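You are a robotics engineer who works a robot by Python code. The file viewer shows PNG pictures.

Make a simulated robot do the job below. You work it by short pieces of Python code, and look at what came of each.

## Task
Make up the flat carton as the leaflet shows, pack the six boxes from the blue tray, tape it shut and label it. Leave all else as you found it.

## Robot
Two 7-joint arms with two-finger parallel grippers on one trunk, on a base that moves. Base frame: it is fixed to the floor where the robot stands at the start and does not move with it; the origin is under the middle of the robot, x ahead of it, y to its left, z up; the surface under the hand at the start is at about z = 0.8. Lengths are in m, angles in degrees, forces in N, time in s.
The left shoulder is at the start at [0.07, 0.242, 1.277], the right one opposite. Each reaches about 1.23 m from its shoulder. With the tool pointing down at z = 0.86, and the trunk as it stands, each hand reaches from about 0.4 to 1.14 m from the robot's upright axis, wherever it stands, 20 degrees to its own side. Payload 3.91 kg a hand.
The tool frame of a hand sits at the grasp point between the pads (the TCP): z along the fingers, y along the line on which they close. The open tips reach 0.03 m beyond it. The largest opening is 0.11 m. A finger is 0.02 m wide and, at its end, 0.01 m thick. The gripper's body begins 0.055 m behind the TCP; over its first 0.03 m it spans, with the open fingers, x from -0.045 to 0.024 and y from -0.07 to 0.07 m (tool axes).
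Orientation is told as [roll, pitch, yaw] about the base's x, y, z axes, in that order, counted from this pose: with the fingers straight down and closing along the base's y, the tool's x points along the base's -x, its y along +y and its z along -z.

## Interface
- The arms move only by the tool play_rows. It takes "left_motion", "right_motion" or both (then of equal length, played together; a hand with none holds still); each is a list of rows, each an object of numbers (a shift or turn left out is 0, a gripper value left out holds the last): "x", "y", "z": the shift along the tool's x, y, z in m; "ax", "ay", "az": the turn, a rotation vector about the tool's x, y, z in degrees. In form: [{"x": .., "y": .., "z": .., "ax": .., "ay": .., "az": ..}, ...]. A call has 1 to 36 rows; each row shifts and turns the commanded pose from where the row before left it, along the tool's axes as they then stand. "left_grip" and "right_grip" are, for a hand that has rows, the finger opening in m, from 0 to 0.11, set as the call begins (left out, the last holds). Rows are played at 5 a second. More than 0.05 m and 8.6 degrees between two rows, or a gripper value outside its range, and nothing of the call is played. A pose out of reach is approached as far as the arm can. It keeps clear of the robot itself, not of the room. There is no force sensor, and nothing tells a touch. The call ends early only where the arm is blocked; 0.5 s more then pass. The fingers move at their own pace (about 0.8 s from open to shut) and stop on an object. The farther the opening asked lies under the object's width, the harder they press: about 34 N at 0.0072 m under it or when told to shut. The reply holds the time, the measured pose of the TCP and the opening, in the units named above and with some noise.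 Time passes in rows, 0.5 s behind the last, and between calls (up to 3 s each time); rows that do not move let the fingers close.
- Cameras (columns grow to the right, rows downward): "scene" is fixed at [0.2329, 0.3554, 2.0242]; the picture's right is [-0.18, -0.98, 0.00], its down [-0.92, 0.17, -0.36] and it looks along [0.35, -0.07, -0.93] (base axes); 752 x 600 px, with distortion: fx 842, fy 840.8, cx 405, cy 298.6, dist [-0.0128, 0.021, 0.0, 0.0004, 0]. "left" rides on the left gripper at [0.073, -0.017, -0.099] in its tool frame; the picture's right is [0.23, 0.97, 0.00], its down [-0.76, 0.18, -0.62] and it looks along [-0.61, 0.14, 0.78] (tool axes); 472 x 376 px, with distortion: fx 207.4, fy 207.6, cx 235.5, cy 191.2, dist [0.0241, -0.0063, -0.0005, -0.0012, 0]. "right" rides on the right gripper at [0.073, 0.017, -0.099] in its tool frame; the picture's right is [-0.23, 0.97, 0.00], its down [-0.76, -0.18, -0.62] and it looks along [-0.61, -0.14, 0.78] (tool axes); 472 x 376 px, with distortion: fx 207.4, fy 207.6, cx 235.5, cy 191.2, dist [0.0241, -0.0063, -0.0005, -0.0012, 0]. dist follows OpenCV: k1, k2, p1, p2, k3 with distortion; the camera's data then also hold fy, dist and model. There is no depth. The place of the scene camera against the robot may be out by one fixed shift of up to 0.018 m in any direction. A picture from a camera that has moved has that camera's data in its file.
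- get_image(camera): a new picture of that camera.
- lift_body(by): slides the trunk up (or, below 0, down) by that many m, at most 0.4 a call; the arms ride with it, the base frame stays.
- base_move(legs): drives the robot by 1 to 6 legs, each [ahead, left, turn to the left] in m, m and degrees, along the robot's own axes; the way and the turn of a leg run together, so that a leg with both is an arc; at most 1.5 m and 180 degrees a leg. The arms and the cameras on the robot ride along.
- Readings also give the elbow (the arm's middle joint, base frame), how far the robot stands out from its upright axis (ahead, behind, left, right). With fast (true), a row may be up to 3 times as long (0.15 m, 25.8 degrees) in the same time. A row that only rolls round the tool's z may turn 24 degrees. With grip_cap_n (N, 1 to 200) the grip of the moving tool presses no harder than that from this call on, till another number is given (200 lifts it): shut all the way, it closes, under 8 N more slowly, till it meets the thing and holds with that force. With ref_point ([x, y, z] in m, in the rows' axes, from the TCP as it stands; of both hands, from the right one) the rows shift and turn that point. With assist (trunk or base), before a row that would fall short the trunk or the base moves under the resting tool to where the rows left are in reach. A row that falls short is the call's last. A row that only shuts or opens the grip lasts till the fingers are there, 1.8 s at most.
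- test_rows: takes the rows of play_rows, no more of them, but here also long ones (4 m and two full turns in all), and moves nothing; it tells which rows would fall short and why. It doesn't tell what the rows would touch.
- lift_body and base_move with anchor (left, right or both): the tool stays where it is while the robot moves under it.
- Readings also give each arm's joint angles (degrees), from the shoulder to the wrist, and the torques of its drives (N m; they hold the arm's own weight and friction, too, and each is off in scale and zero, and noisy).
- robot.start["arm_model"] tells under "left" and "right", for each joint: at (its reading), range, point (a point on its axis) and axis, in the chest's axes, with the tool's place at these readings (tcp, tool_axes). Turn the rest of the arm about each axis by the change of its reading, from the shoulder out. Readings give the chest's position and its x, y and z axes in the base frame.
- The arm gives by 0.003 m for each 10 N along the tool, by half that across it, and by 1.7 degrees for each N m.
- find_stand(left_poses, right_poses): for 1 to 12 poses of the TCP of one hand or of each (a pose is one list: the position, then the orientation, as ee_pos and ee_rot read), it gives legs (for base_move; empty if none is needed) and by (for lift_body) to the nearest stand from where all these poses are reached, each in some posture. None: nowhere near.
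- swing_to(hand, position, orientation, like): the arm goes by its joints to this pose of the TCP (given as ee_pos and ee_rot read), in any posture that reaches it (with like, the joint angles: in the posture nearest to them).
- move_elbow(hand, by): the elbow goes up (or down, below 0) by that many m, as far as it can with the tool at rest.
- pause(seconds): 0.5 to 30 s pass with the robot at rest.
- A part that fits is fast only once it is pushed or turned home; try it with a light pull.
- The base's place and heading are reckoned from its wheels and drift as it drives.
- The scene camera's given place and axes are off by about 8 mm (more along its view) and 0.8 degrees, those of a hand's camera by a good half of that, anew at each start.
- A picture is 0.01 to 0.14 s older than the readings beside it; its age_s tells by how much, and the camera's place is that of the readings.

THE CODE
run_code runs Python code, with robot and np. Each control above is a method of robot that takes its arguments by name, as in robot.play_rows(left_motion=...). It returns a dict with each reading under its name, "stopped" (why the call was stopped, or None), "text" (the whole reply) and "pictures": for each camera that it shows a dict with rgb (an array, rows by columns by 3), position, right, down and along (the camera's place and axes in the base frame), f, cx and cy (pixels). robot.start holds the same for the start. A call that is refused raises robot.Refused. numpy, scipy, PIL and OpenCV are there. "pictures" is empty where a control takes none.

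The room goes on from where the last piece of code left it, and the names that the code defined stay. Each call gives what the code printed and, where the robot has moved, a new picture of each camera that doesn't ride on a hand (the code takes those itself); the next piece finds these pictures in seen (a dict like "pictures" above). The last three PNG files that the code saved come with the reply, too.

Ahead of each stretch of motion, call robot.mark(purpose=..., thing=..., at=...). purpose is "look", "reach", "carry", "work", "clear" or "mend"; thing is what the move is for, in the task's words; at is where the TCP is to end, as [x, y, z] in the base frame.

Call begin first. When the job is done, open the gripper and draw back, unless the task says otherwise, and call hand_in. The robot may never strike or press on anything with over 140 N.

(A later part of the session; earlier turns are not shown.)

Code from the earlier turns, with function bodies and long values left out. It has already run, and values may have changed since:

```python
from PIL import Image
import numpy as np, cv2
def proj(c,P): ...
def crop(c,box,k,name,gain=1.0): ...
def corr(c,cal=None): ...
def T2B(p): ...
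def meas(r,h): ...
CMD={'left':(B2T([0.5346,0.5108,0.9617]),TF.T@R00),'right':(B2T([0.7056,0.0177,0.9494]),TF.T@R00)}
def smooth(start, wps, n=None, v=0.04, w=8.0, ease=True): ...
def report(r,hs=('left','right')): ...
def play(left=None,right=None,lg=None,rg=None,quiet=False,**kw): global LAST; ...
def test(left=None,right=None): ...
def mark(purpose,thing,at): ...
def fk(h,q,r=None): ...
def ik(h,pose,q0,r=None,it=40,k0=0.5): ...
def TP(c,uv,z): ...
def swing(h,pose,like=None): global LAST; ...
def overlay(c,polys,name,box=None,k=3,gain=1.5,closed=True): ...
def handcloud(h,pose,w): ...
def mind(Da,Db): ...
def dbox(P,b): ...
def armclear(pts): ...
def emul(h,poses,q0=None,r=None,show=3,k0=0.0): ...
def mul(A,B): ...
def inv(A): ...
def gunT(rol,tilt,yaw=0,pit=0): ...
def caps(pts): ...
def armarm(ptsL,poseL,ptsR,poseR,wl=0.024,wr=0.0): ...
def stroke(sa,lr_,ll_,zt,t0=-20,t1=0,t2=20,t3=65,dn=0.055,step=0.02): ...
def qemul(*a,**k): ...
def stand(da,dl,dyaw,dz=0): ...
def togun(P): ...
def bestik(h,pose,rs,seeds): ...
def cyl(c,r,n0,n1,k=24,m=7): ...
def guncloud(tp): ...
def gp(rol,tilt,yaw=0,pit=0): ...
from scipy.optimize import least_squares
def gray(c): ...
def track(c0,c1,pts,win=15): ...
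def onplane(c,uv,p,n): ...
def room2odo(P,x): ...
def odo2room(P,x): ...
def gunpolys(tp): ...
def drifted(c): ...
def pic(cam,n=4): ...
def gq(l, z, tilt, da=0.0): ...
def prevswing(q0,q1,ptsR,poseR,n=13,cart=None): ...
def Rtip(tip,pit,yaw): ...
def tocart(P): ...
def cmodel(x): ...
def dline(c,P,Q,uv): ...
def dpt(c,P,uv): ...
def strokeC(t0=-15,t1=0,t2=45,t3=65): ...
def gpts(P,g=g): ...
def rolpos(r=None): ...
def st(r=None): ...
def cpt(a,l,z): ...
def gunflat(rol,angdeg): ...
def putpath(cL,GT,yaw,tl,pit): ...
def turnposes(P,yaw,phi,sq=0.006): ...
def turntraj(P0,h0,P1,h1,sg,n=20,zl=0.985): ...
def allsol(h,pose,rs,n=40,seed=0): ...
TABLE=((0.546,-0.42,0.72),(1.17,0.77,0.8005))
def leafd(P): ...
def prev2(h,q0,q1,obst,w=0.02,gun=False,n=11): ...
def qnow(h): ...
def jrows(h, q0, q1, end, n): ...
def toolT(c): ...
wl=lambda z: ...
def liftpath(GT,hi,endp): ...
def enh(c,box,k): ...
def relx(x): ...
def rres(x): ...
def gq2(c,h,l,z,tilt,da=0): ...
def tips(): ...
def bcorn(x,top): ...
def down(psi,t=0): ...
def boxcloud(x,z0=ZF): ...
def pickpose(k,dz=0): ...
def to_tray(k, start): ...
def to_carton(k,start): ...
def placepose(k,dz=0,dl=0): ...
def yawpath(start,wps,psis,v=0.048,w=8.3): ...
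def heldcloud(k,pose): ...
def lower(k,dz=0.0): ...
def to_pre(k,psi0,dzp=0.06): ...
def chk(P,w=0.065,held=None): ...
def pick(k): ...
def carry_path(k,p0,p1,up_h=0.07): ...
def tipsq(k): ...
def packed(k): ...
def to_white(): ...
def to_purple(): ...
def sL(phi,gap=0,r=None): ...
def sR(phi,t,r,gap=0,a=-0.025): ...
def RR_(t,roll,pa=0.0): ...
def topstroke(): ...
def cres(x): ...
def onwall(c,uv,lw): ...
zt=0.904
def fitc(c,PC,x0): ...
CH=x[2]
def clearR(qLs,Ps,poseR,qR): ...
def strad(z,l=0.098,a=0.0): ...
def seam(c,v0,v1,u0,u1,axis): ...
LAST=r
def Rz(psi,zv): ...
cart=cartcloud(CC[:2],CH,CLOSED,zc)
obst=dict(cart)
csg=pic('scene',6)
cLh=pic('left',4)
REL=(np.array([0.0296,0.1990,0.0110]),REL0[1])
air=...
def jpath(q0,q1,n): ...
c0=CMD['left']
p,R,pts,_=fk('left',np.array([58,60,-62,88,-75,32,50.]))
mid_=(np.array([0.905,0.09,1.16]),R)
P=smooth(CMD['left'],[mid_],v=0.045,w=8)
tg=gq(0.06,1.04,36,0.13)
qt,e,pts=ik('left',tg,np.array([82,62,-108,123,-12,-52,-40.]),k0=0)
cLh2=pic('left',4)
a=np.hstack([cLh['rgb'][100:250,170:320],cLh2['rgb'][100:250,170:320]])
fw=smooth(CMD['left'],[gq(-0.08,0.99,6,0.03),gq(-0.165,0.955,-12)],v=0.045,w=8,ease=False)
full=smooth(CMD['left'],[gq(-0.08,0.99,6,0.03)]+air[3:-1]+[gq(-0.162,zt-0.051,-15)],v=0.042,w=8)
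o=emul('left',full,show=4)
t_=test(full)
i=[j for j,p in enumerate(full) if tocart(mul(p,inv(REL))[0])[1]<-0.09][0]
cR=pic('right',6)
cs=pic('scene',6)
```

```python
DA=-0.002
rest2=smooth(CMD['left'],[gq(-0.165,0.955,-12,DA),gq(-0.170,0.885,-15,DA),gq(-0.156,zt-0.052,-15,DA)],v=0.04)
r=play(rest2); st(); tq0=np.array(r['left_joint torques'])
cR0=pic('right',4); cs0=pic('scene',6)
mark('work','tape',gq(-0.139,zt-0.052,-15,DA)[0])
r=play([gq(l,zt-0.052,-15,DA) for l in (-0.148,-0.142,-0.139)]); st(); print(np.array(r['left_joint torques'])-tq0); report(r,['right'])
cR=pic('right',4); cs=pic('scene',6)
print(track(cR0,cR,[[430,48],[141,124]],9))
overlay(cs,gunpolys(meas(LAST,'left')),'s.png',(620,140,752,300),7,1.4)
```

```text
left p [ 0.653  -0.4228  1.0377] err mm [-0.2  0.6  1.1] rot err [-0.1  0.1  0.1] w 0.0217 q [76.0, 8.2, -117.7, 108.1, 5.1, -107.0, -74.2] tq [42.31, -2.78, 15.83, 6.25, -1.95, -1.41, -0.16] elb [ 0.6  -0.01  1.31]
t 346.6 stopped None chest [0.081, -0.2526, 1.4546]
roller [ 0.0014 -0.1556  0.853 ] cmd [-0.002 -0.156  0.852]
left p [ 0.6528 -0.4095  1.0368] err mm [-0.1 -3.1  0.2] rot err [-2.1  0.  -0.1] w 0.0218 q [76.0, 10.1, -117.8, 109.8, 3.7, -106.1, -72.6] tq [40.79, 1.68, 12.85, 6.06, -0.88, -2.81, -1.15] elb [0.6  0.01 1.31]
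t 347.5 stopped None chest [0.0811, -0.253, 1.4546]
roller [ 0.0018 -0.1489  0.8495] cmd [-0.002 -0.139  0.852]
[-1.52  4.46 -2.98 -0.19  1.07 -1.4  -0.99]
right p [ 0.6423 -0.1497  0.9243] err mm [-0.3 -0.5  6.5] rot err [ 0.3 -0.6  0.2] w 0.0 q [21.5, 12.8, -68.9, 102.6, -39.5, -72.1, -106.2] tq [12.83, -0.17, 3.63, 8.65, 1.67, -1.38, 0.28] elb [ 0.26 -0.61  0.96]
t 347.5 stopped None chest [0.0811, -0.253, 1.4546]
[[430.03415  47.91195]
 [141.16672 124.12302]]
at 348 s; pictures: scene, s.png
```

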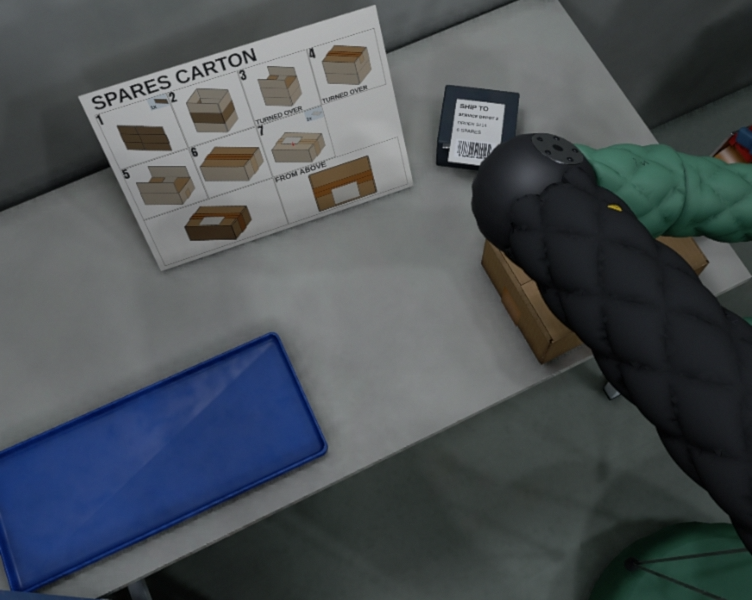

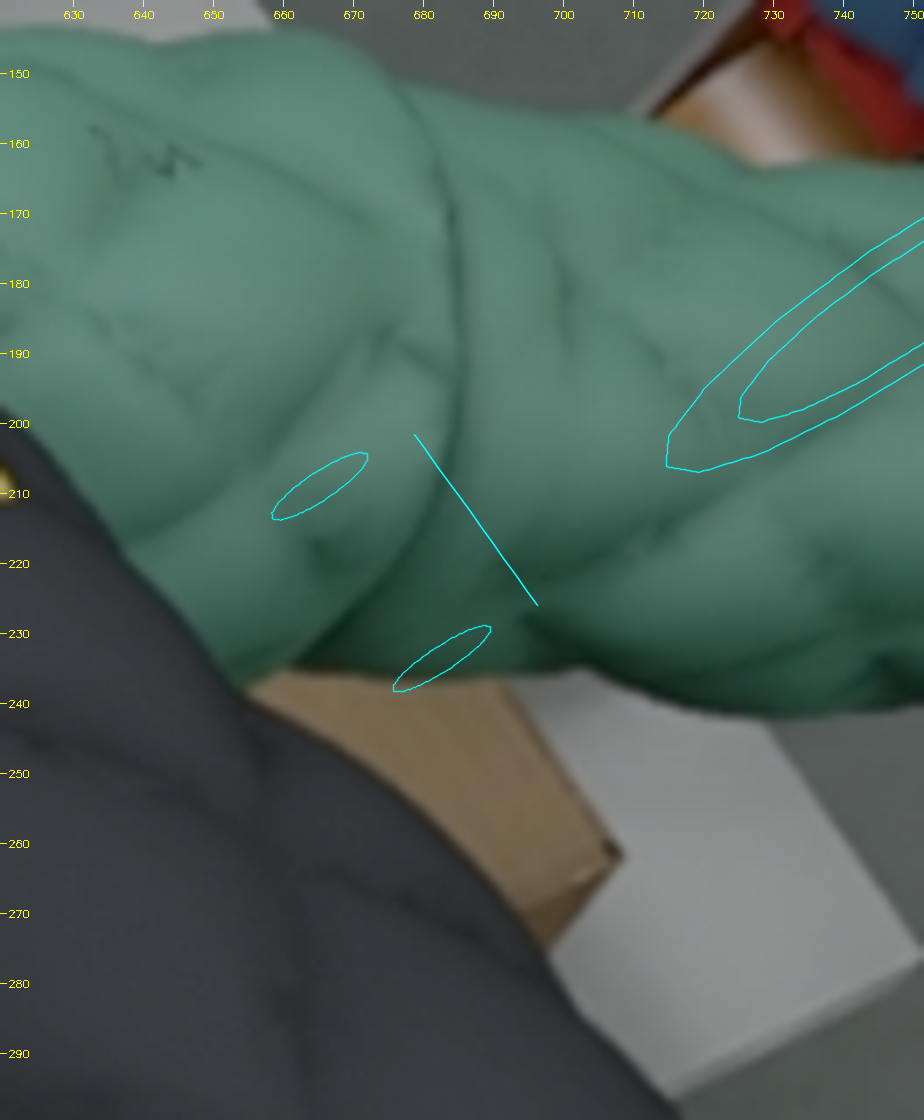

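```python
W=[(-0.140,-0.044,-15),(-0.140,-0.032,-15),(-0.140,-0.020,-14),(-0.140,-0.009,-12),(-0.140,0.0,-10),(-0.141,0.007,-7),(-0.141,0.0125,-4),(-0.137,0.016,-2),(-0.131,0.015,0),(-0.127,0.011,1),(-0.120,0.009,3),(-0.110,0.009,4),(-0.098,0.009,5)]
tr=[gq(l,zt+z,t,DA) for l,z,t in W]
t_=test(tr); assert 'every row' in t_['text']
r=play(tr); st(); print(np.array(r['left_joint torques'])-tq0); report(r,['right'])
cR=pic('right',6); cs=pic('scene',6)
print(track(cR0,cR,[[430,48],[141,124]],9))
overlay(cR,gunpolys(meas(LAST,'left')),'r.png',(300,0,472,200),6,1.3); overlay(cs,gunpolys(meas(LAST,'left')),'s.png',(620,140,752,300),7,1.4)
```

```text
every row is in reach
left p [ 0.6497 -0.2944  1.121 ] err mm [-0.8  3.   7.2] rot err [-0.2 -0.5  0. ] w 0.0217 q [79.4, 27.0, -114.3, 125.6, -2.1, -100.1, -62.5] tq [29.02, 2.82, 6.15, 4.74, 1.53, -0.13, -0.23] elb [0.57 0.16 1.35]
t 350.6 stopped None chest [0.0778, -0.2518, 1.4539]
roller [ 0.0029 -0.0958  0.9203] cmd [-0.002 -0.098  0.913]
[-13.29   5.6   -9.68  -1.51   3.48   1.28  -0.07]
right p [ 0.6429 -0.1492  0.9238] err mm [ 0.3 -0.1  6. ] rot err [ 0.  -0.7  0.1] w 0.0 q [21.6, 12.9, -68.8, 102.6, -39.4, -72.2, -106.3] tq [13.59, -2.75, -0.77, 8.01, 1.97, -0.43, 0.46] elb [ 0.26 -0.61  0.96]
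t 350.6 stopped None chest [0.0778, -0.2518, 1.4539]
[[430.56406  55.18509]
 [140.44041 124.15776]]
at 351 s; pictures: scene, r.png, s.png
```

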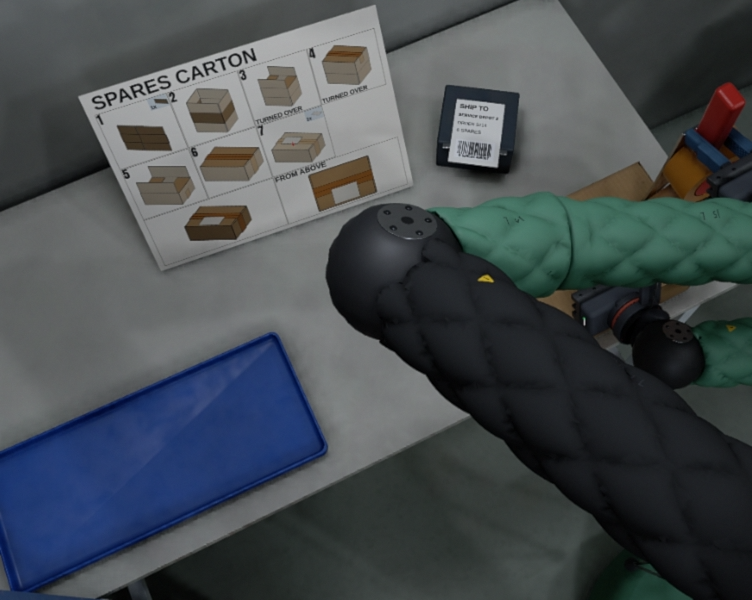

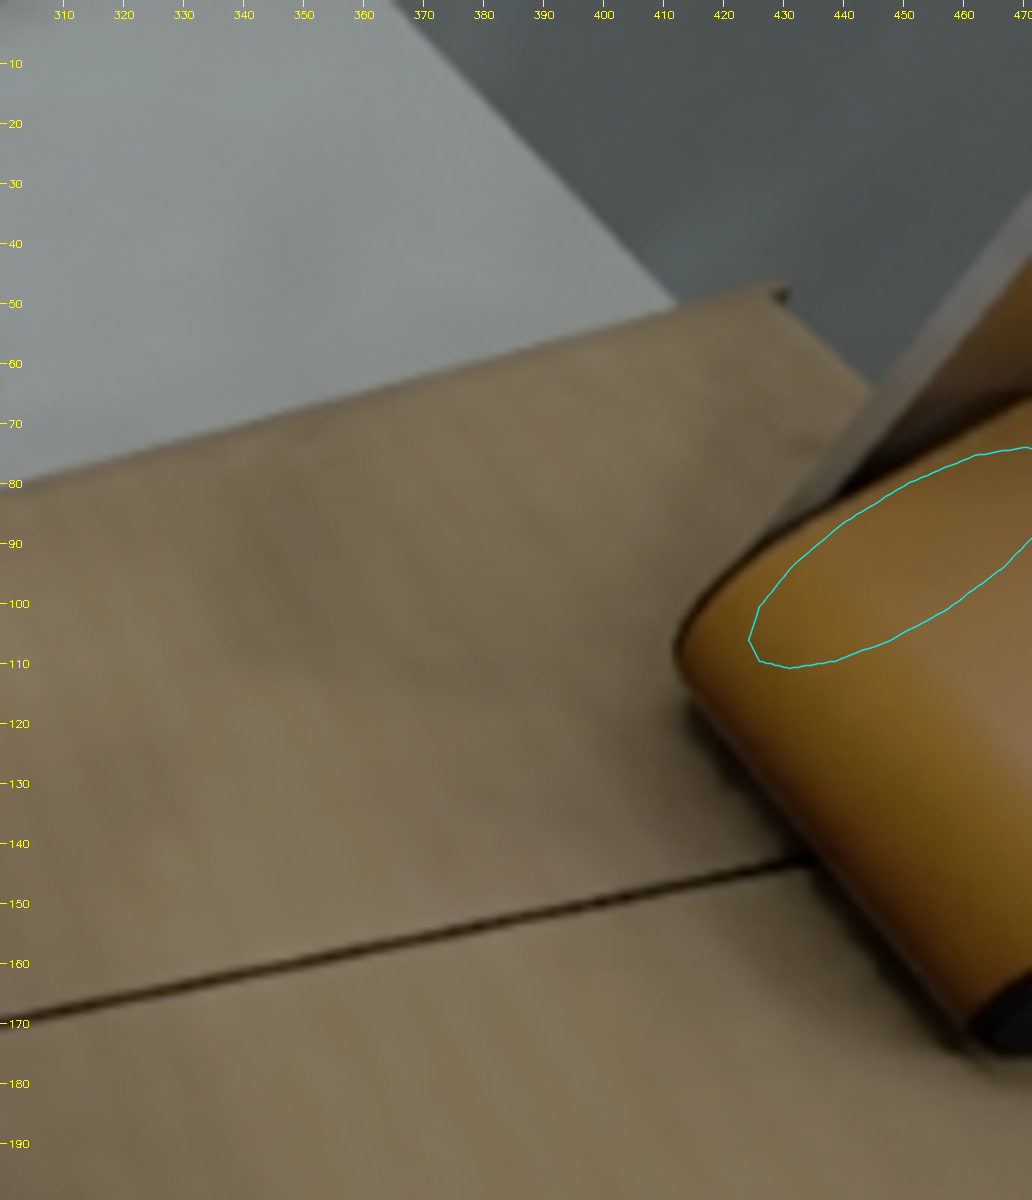

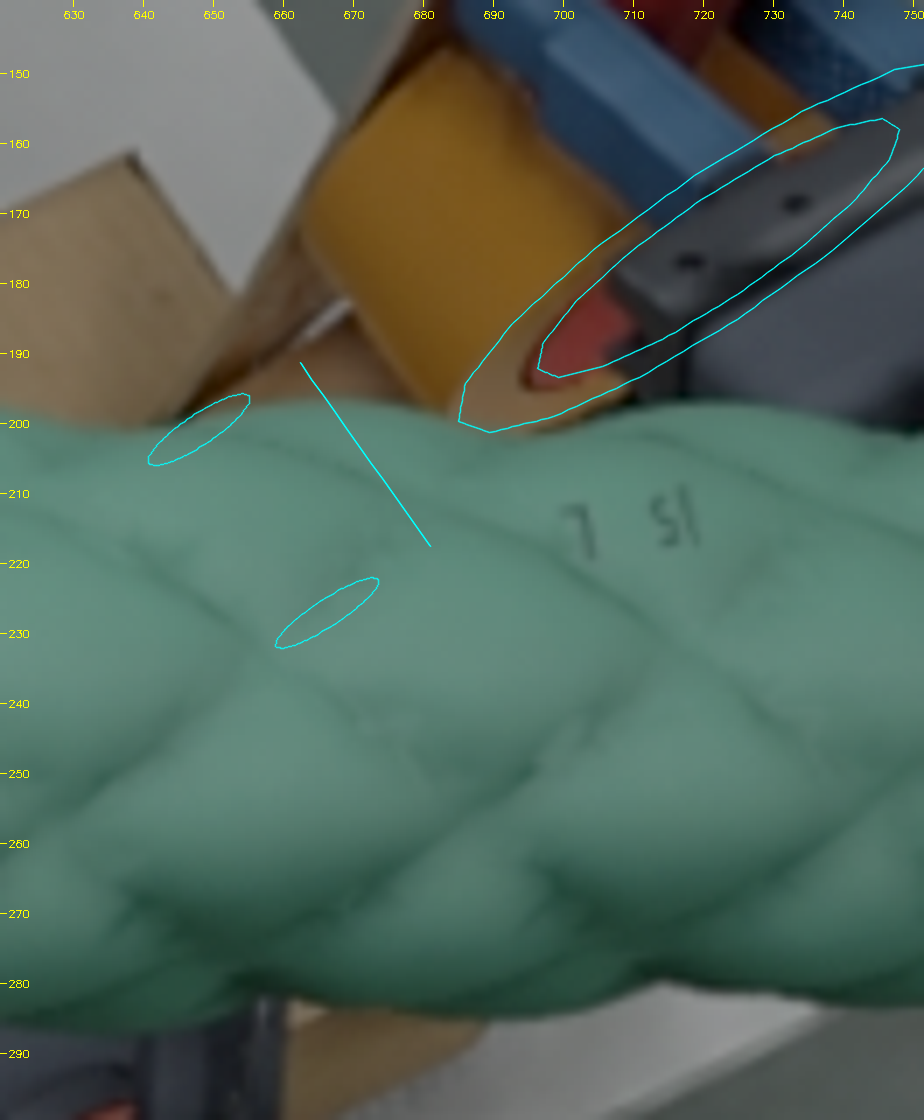

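```python
mL=meas(LAST,'left')
def relx2(x): return (REL[0]+np.array(x),REL[1])
def circ(g,n,k=120): 
    t=np.linspace(0,2*np.pi,k,endpoint=False); return np.c_[0.012*np.cos(t),0.012*np.sin(t),np.full(k,n)]@g[1].T+g[0]
def rr2(x):
    g=mul(mL,inv(relx2(x))); cc=corr(cR); r=[]
    far=proj(cc,T2B(circ(g,-0.024))); near=proj(cc,T2B(circ(g,0.024)))
    for u in ((411.5,107),(417,99),(414.5,115.5)): r.append(np.linalg.norm(far-u,axis=1).min())
    for u in ((461,171),(466,174.7),(467,164)): r.append(np.linalg.norm(near-u,axis=1).min())
    r.append((g[0][2]-0.9162)/0.001); return np.array(r)
sx=least_squares(rr2,[0.004,0.004,0],x_scale=0.001); print(sx.x.round(4),rr2(sx.x).round(1))
REL_a=REL; RELn=relx2(sx.x); g=mul(mL,inv(RELn)); print('roller',tocart(g[0]))
print('seam',tocart(TP(cR,np.array([[300,169.3],[430,143.2]]),0.904)),'far corners',tocart(TP(cR,np.array([[431,46.5],[140,123]]),0.903)))
overlay(cR,[circ(g,-0.024,24),circ(g,0.024,24)],'r.png',(380,60,472,200),8,1.3)
```

```text
[0.0055 0.0025 0.0009] [1.  1.1 0.6 1.6 0.4 0.1 1. ]
roller [-2.000e-04 -9.050e-02  9.172e-01]
seam [[ 0.0022 -0.0041  0.904 ]
 [ 0.002  -0.0835  0.904 ]] far corners [[ 0.0938 -0.1316  0.903 ]
 [ 0.0921  0.128   0.903 ]]
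at 351 s; pictures: r.png
```

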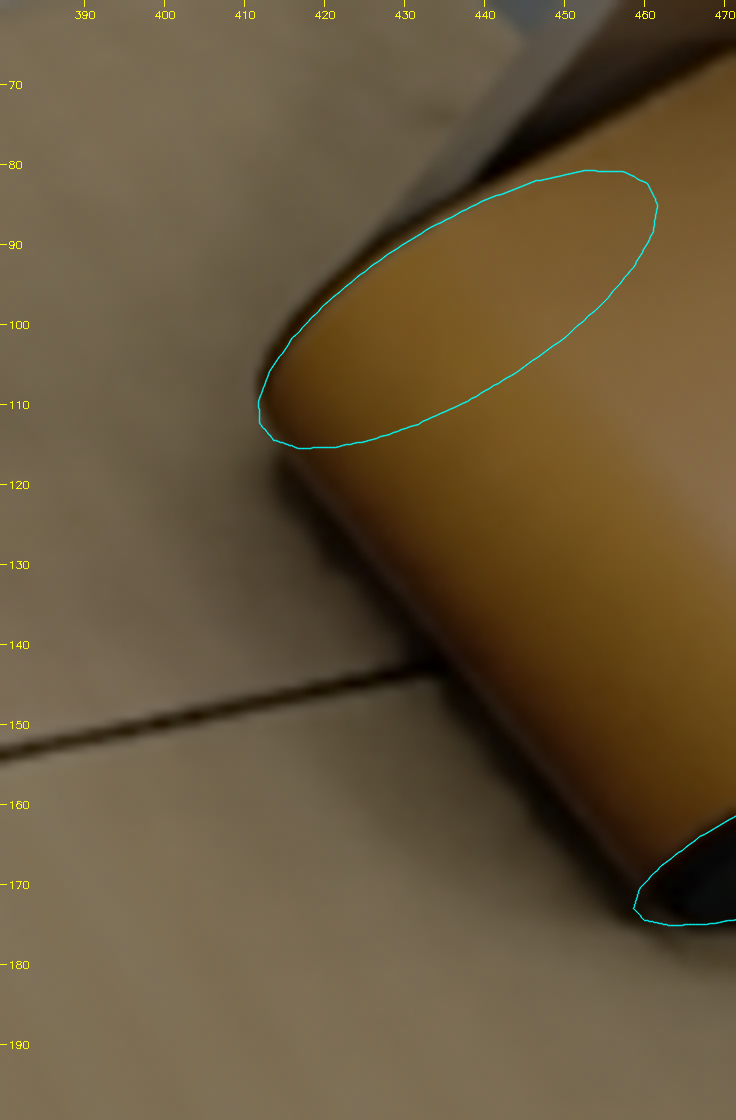

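```python
REL=relx2([0.0045,0.0035,0.0009]); DA=0.0
print('cmd now',tocart(mul(CMD['left'],inv(REL))[0]))
cR_=CMD['right']; lR=0.028
hov=Rtip(cpt(-0.055,lR,zt+0.005),25,CH)
trR=smooth(cR_,[Rtip(cpt(0.004,0.038,zt+0.008),22.5,0.5),Rtip(cpt(-0.04,lR+0.002,zt+0.009),24.5,CH),hov],v=0.03)+[Rtip(cpt(-0.055,lR,z),25,CH) for z in (zt-0.002,zt-0.006)]
r=play(right=trR); report(r,['left']); st()
cR1=pic('right',6); crop(cR1,(0,0,472,376),3,'r.png',1.3)
ls=np.r_[-0.085,np.linspace(-0.070,0.098,10),0.108]
ts=np.interp(ls,[-0.093,-0.06,0.108],[5,8,45]); pen=np.interp(ts,[5,25,45],[0.004,0.005,0.0065])
tr=[gq(l,zt+0.012-p_,t,DA) for l,t,p_ in zip(ls,ts,pen)]
o=emul('left',tr,show=3); D=clearR(o,tr,meas(LAST,'right'),qnow('right')); print(D)
t_=test(tr)
```

```text
cmd now [-0.0011 -0.0938  0.9091]
right p [ 0.5817 -0.1613  0.9255] err mm [-0.5 -0.5  6.2] rot err [ 0.1 -0.9 -0.1] w 0.0 q [18.0, 15.5, -70.3, 109.0, -39.8, -75.6, -107.7] tq [10.5, -1.84, -0.44, 7.88, 2.32, -0.45, 0.21] elb [ 0.22 -0.63  0.95]
t 352.0 stopped None chest [0.0781, -0.2523, 1.4542]
left p [ 0.6494 -0.2946  1.121 ] err mm [-1.   2.9  7.2] rot err [-0.2 -0.6 -0.2] w 0.0217 q [79.4, 27.0, -114.4, 125.6, -2.2, -100.2, -62.5] tq [29.64, 2.17, 6.69, 5.07, 1.18, -0.23, -0.15] elb [0.58 0.16 1.35]
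t 352.0 stopped None chest [0.0781, -0.2523, 1.4542]
roller [ 0.004  -0.0916  0.9164] cmd [-0.0011 -0.0938  0.9091]
0 [  79.   29. -115.  125.   -2.  -98.  -62.] err 0.000 m 17 elb [0.57 0.18 1.35] (np.float64(0.335), 'table')
3 [  79.   40. -116.  130.   -9.  -90.  -55.] err 0.000 m 14 elb [0.52 0.27 1.36] (np.float64(0.281), 'beam_hi')
6 [  78.   54. -118.  132.  -19.  -76.  -44.] err 0.000 m 12 elb [0.43 0.37 1.37] (np.float64(0.178), 'beam_hi')
9 [  75.   67. -118.  130.  -30.  -61.  -28.] err 0.000 m 14 elb [0.33 0.44 1.38] (np.float64(0.108), 'beam_hi')
11 [  73.   72. -118.  128.  -38.  -54.  -17.] err 0.000 m 16 elb [0.28 0.47 1.39] (np.float64(0.087), 'beam_hi')
left min clearance (np.float64(0.087), 'beam_hi') at 11 min margin 12 max err 0.000
[0.077 0.077 0.068 0.041 0.022]
every row is in reach
at 352 s; pictures: scene, r.png
```

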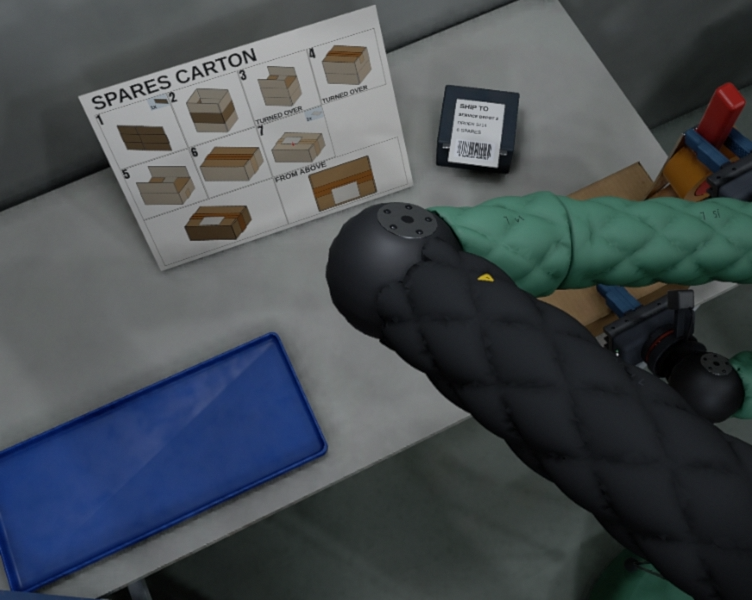

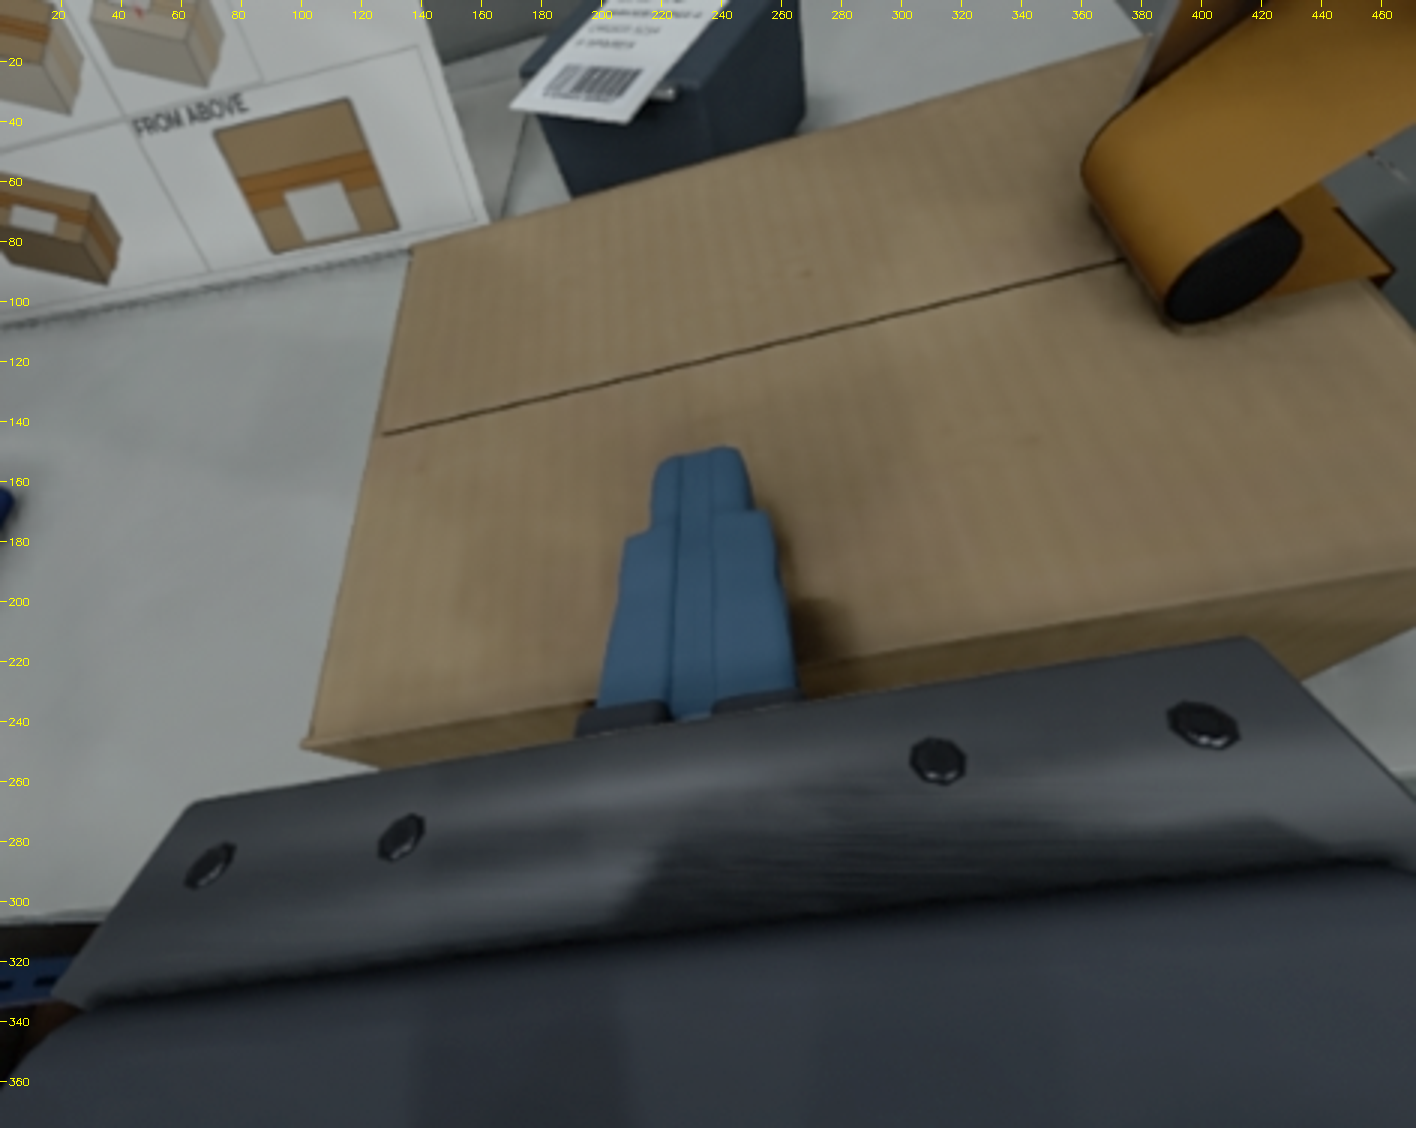

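```python
mark('work','tape',tr[-1][0])
r=play(tr); st(); report(r,['right'])
cR2=pic('right',8); cs=pic('scene',6)
print(track(cR1,cR2,[[103,247],[137,82]],9))
overlay(cR2,gunpolys(meas(LAST,'left'))[:2],'r.png',None,3,1.3); crop(cs,(460,140,730,380),5,'s.png',1.4)
```

```text
left p [0.6446 0.0419 1.0792] err mm [0.5 2.2 2.4] rot err [-1.5 -0.2 -0. ] w 0.0217 q [73.0, 72.6, -117.2, 129.1, -38.2, -54.7, -16.6] tq [19.51, 9.57, 8.87, 6.58, -0.76, -0.79, -0.99] elb [0.28 0.47 1.38]
t 354.8 stopped None chest [0.0759, -0.2483, 1.4555]
roller [0.005  0.1059 0.9151] cmd [0.     0.108  0.9095]
right p [ 0.5824 -0.1602  0.9253] err mm [0.1 0.6 6. ] rot err [ 0.1 -1.3 -0.1] w 0.0 q [18.0, 15.7, -70.2, 108.8, -40.0, -75.1, -107.3] tq [9.88, -0.07, -0.78, 7.1, 2.42, -0.6, 0.18] elb [ 0.22 -0.63  0.96]
t 354.8 stopped None chest [0.0759, -0.2483, 1.4555]
[[ -6.113798 316.39093 ]
 [ 57.819965  20.874384]]
at 355 s; pictures: scene, r.png, s.png
```

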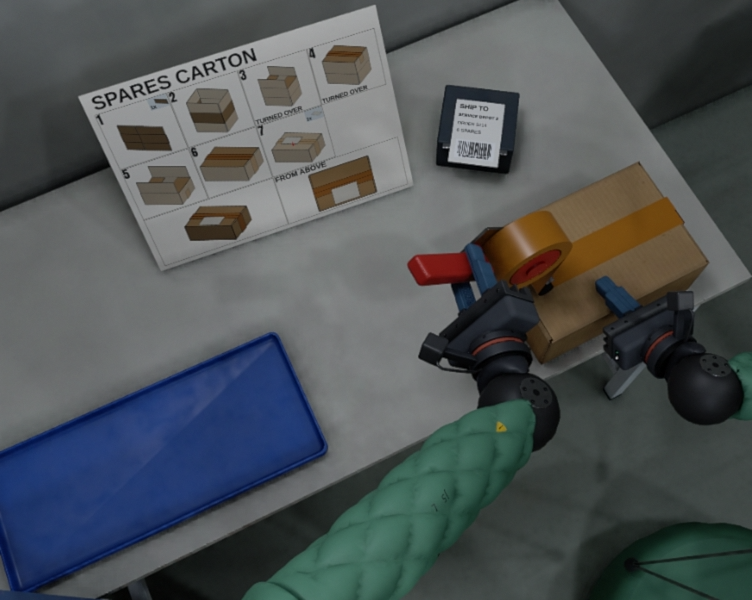

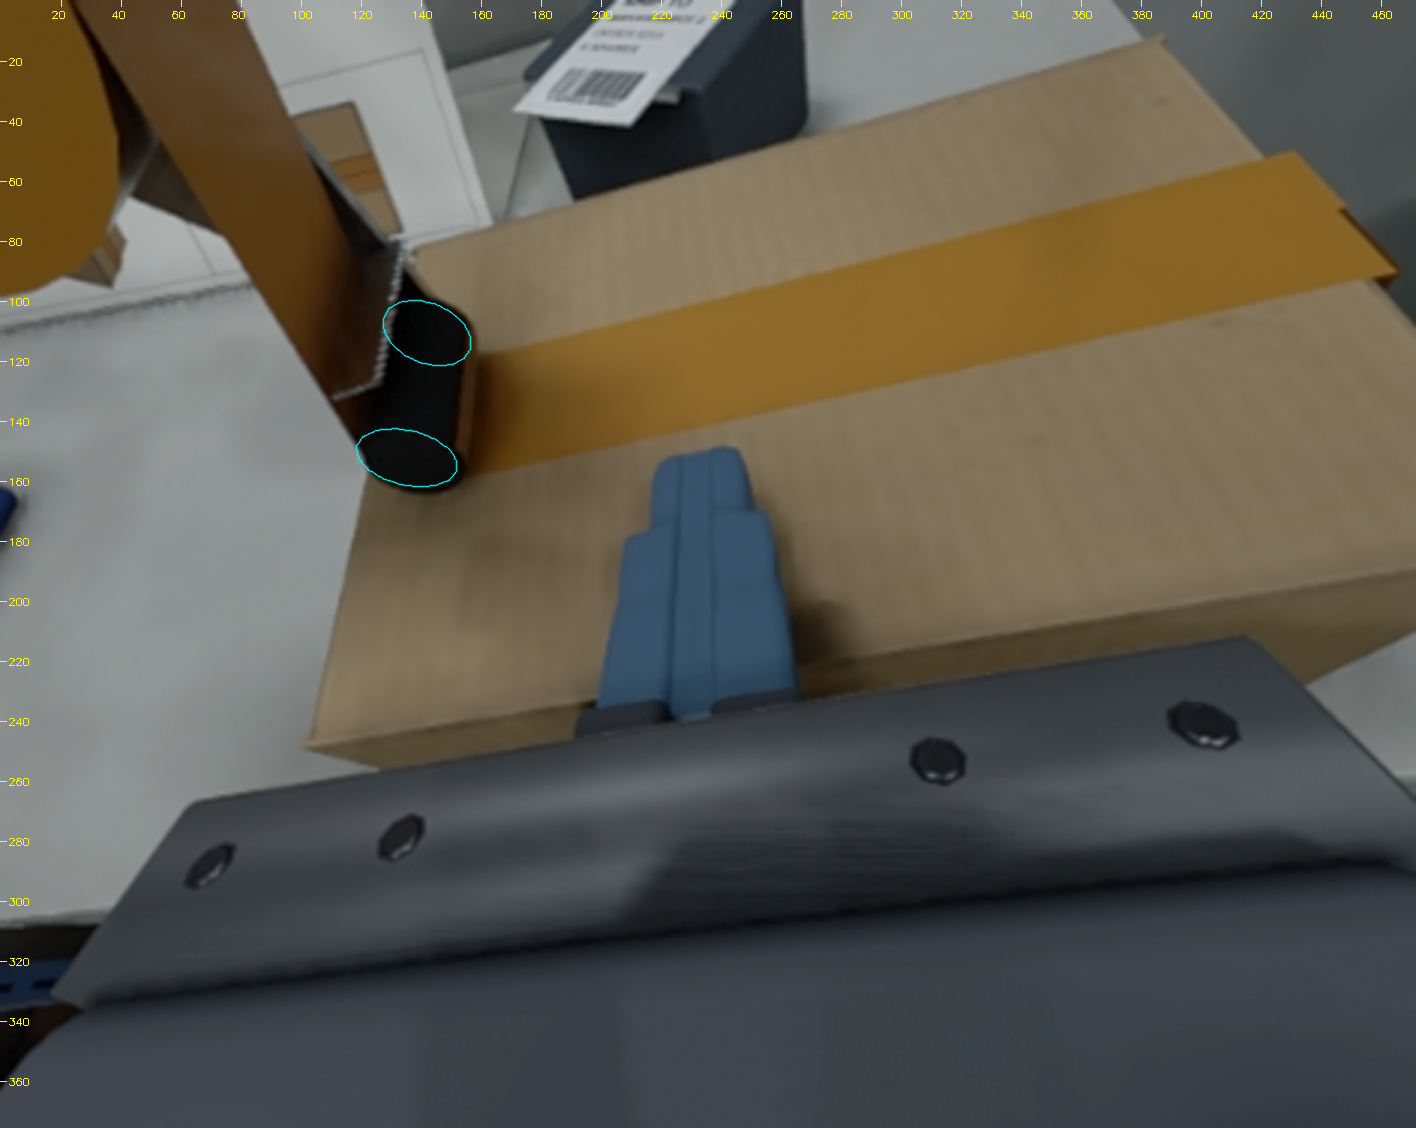

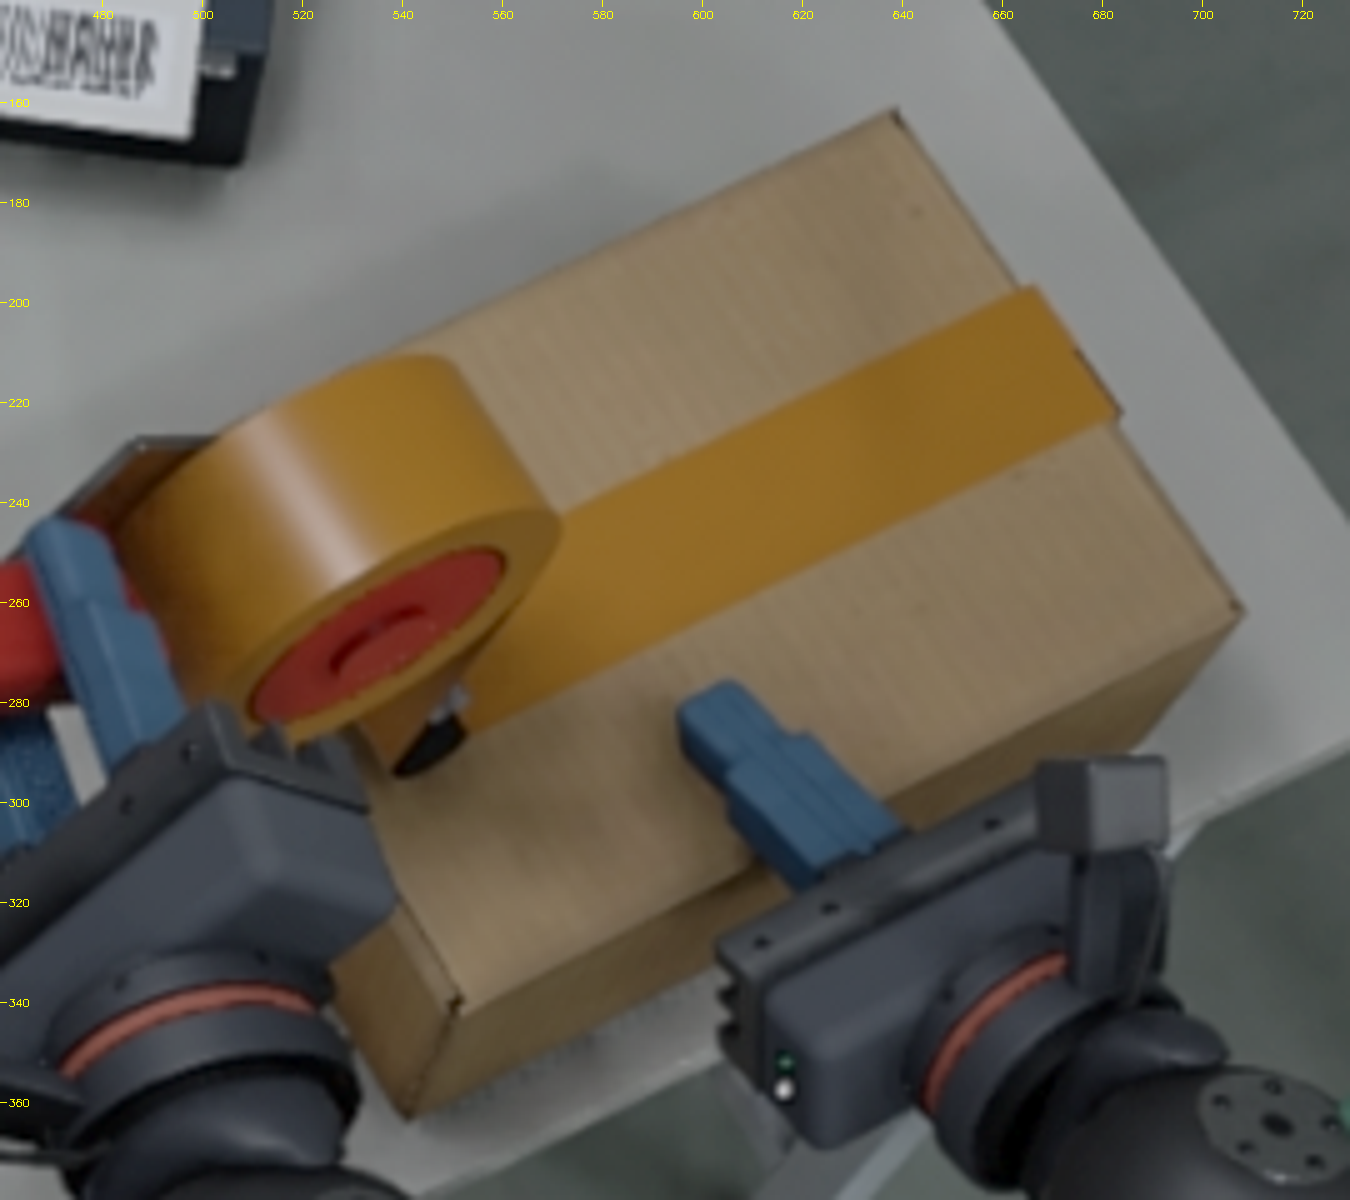

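```python
W=[(0.119,0.0055,48),(0.129,0.006,52),(0.138,0.0045,56),(0.1435,0.0,61),(0.1455,-0.006,66),(0.142,-0.009,69),(0.1375,-0.010,70)]
tr=[gq(l,zt+z,t,DA) for l,z,t in W]
dn=[gq(0.137,zt+z,70,DA) for z in (-0.02,-0.035,-0.052)]+[gq(0.14,zt-0.05,t,DA) for t in (62,54,46,38,31)]+[gq(0.175,zt-0.045,39,DA)]
o=emul('left',tr+dn,show=4); print(clearR(o,tr+dn,meas(LAST,'right'),qnow('right')))
print(min(dbox(np.vstack(list(guncloud(p).values())+list(handcloud('left',p,0.022).values())),TABLE).min() for p in tr+dn))
t_=test(tr+dn); assert 'every row' in t_['text']
mark('work','tape',dn[2][0])
r=play(tr); st(); report(r,['right'])
cR3=pic('right',6); cs3=pic('scene',8)
print(track(cs,cs3,[[638,163],[707,261],[551,340]],9))
overlay(cR3,gunpolys(meas(LAST,'left'))[:2],'r.png',(40,60,220,260),6,1.3); crop(cs3,(440,200,580,380),7,'s.png',1.6)
```

```text
0 [  72.   74. -117.  127.  -41.  -52.  -12.] err 0.000 m 17 elb [0.27 0.48 1.38] (np.float64(0.077), 'beam_hi')
4 [  65.   76. -116.  117.  -63.  -49.   24.] err 0.000 m 27 elb [0.24 0.48 1.37] (np.float64(0.068), 'beam_hi')
8 [  61.   73. -117.  113.  -68.  -52.   32.] err 0.000 m 30 elb [0.26 0.47 1.35] (np.float64(0.079), 'beam_hi')
12 [  68.   72. -118.  122.  -46.  -53.   -9.] err 0.000 m 22 elb [0.28 0.47 1.37] (np.float64(0.082), 'beam_hi')
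15 [  71.   74. -118.  124.  -42.  -51.  -19.] err 0.000 m 20 elb [0.26 0.48 1.38] (np.float64(0.075), 'beam_hi')
left min clearance (np.float64(0.067), 'beam_hi') at 3 min margin 17 max err 0.000
[0.144 0.144 0.14  0.12  0.066]
0.03954566362289891
every row is in reach
left p [0.6422 0.132  0.9937] err mm [ 0.1  3.3 -1.6] rot err [ 1.5  0.1 -0. ] w 0.0218 q [62.3, 75.4, -115.2, 116.2, -66.3, -50.3, 27.7] tq [21.22, 11.67, 12.99, 11.84, -1.56, -1.22, 0.7] elb [0.25 0.48 1.37]
t 356.6 stopped None chest [0.0768, -0.247, 1.4569]
roller [0.004  0.1436 0.8877] cmd [0.     0.1375 0.894 ]
right p [ 0.5827 -0.1599  0.9253] err mm [0.4 0.9 6. ] rot err [ 0.  -1.3 -0.1] w 0.0 q [17.9, 15.8, -70.2, 108.8, -40.1, -75.0, -107.1] tq [10.1, 0.06, -1.13, 7.71, 2.28, -0.45, 0.36] elb [ 0.22 -0.63  0.96]
t 356.6 stopped None chest [0.0768, -0.247, 1.4569]
[[637.9969  162.96295]
 [707.0019  261.00705]
 [551.0225  339.97742]]
at 357 s; pictures: scene, r.png, s.png
```

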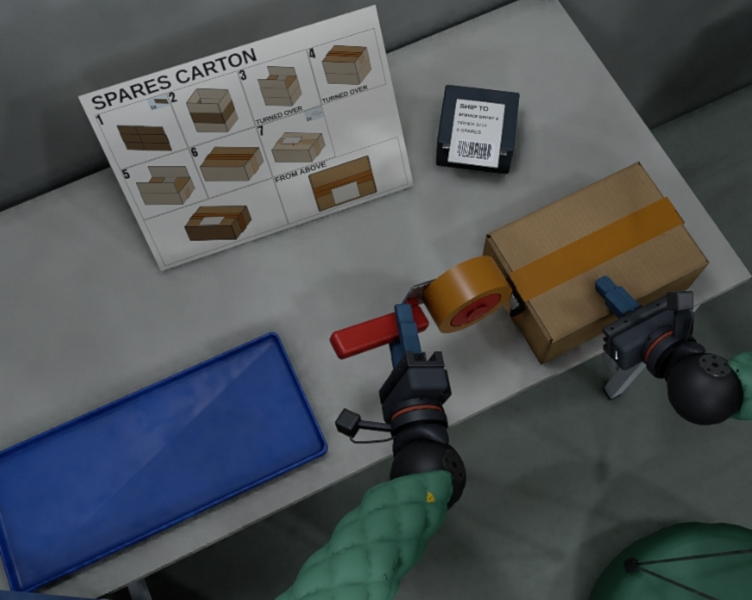

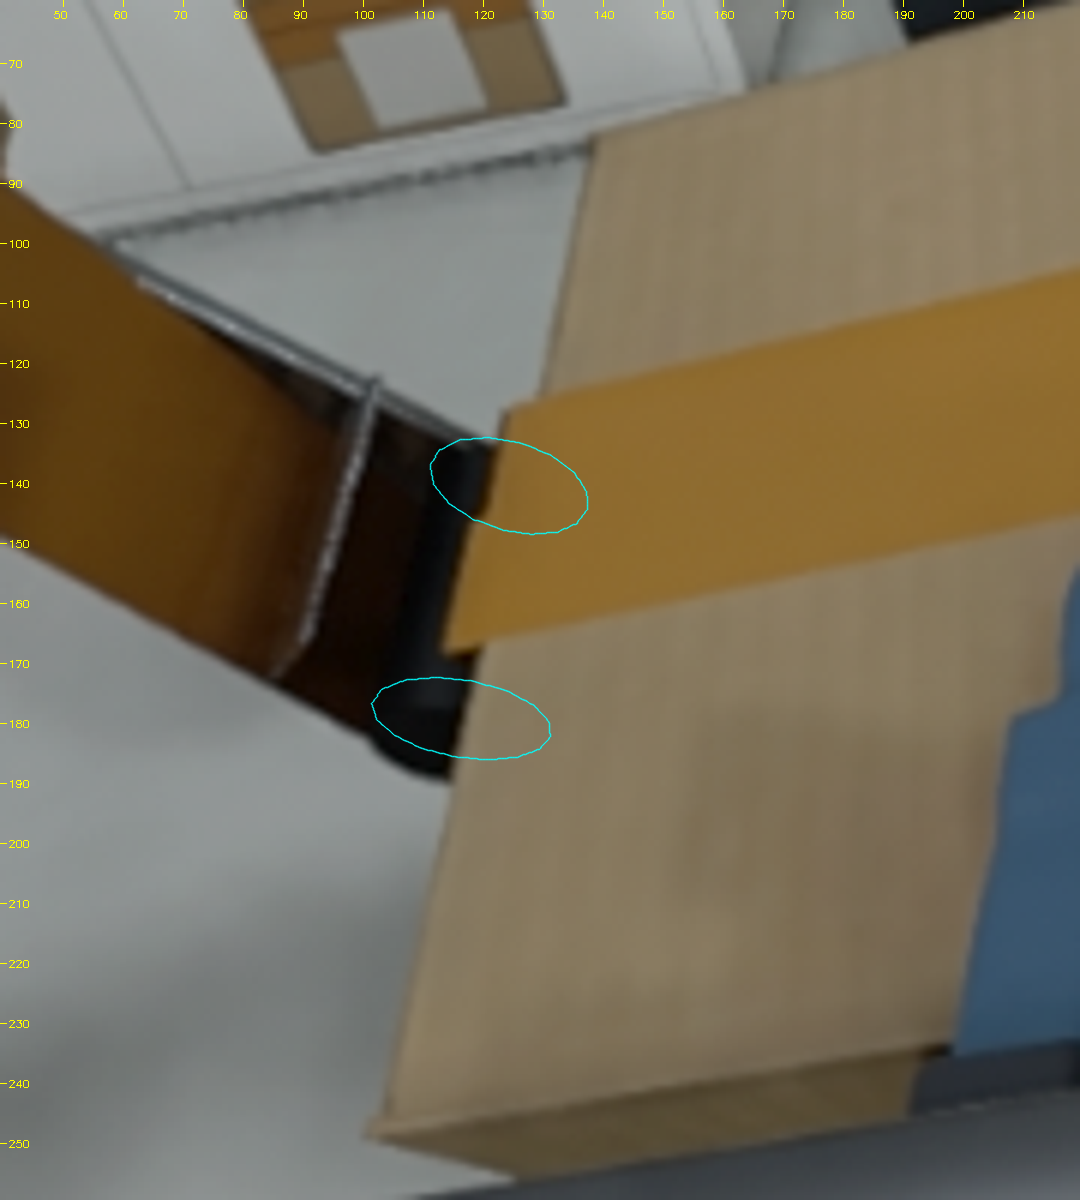

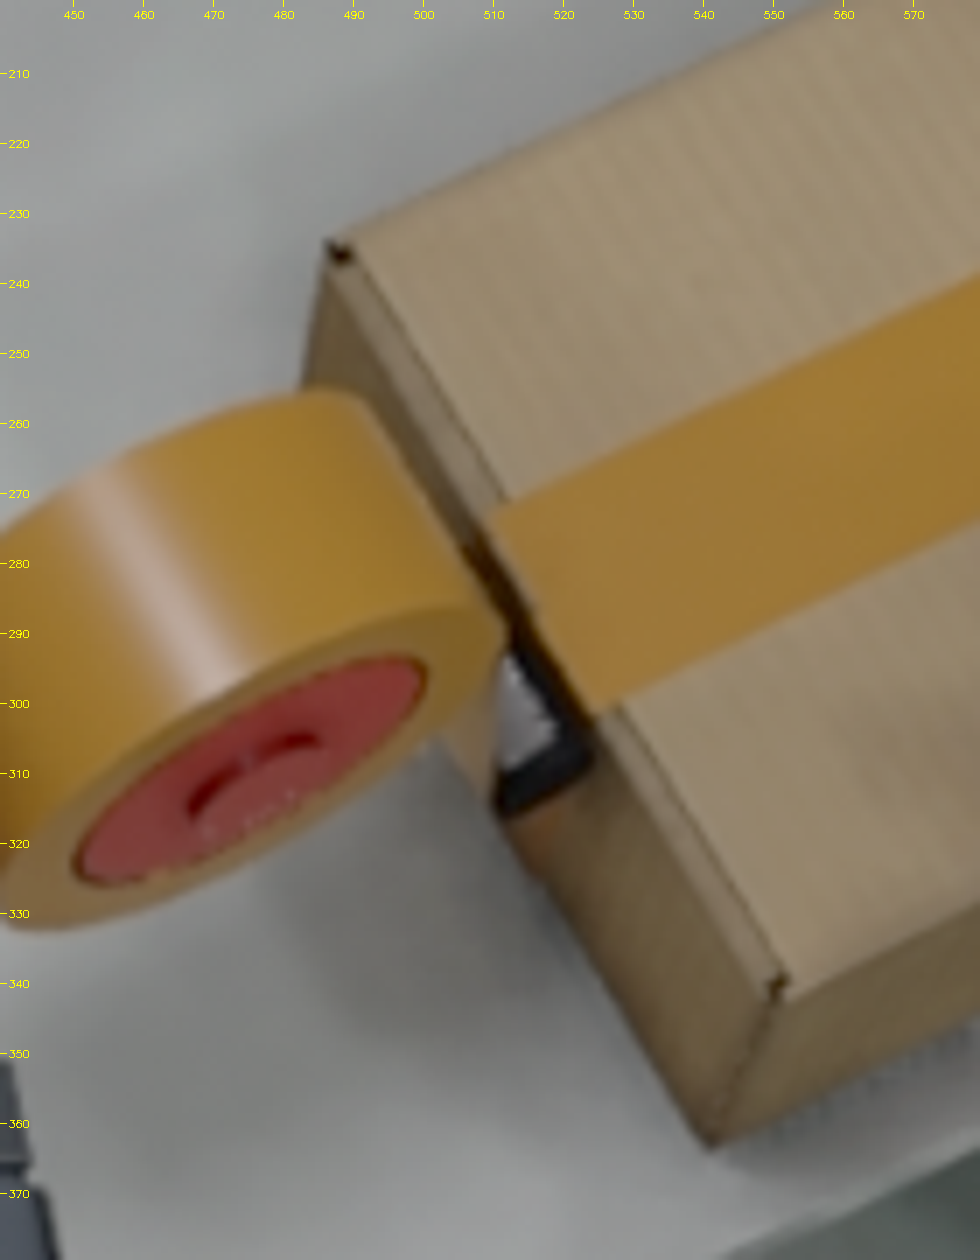

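```python
dn=[gq(0.1365,zt+z,70,DA) for z in (-0.018,-0.028,-0.038,-0.046,-0.050)]
r=play(dn); st()
cs4=pic('scene',10); cL4=pic('left',4)
print(track(cs,cs4,[[638,163],[707,261],[551,340]],9))
crop(cs4,(470,230,570,370),9,'s.png',1.7); crop(cL4,(0,0,472,376),3,'l.png',1.4)
```

```text
left p [0.6409 0.1322 0.9546] err mm [-1.2  4.5 -0.7] rot err [1.7 0.1 0. ] w 0.0219 q [60.9, 72.3, -117.4, 112.6, -68.2, -53.3, 30.0] tq [21.39, 11.18, 12.49, 12.27, -1.87, -1.14, 0.86] elb [0.27 0.47 1.34]
t 358.0 stopped None chest [0.0759, -0.2467, 1.4564]
roller [0.0028 0.1442 0.8479] cmd [-0.      0.1365  0.854 ]
[[637.96094 162.95781]
 [707.0353  261.02228]
 [551.06946 339.99396]]
at 358 s; pictures: scene, s.png, l.png
```

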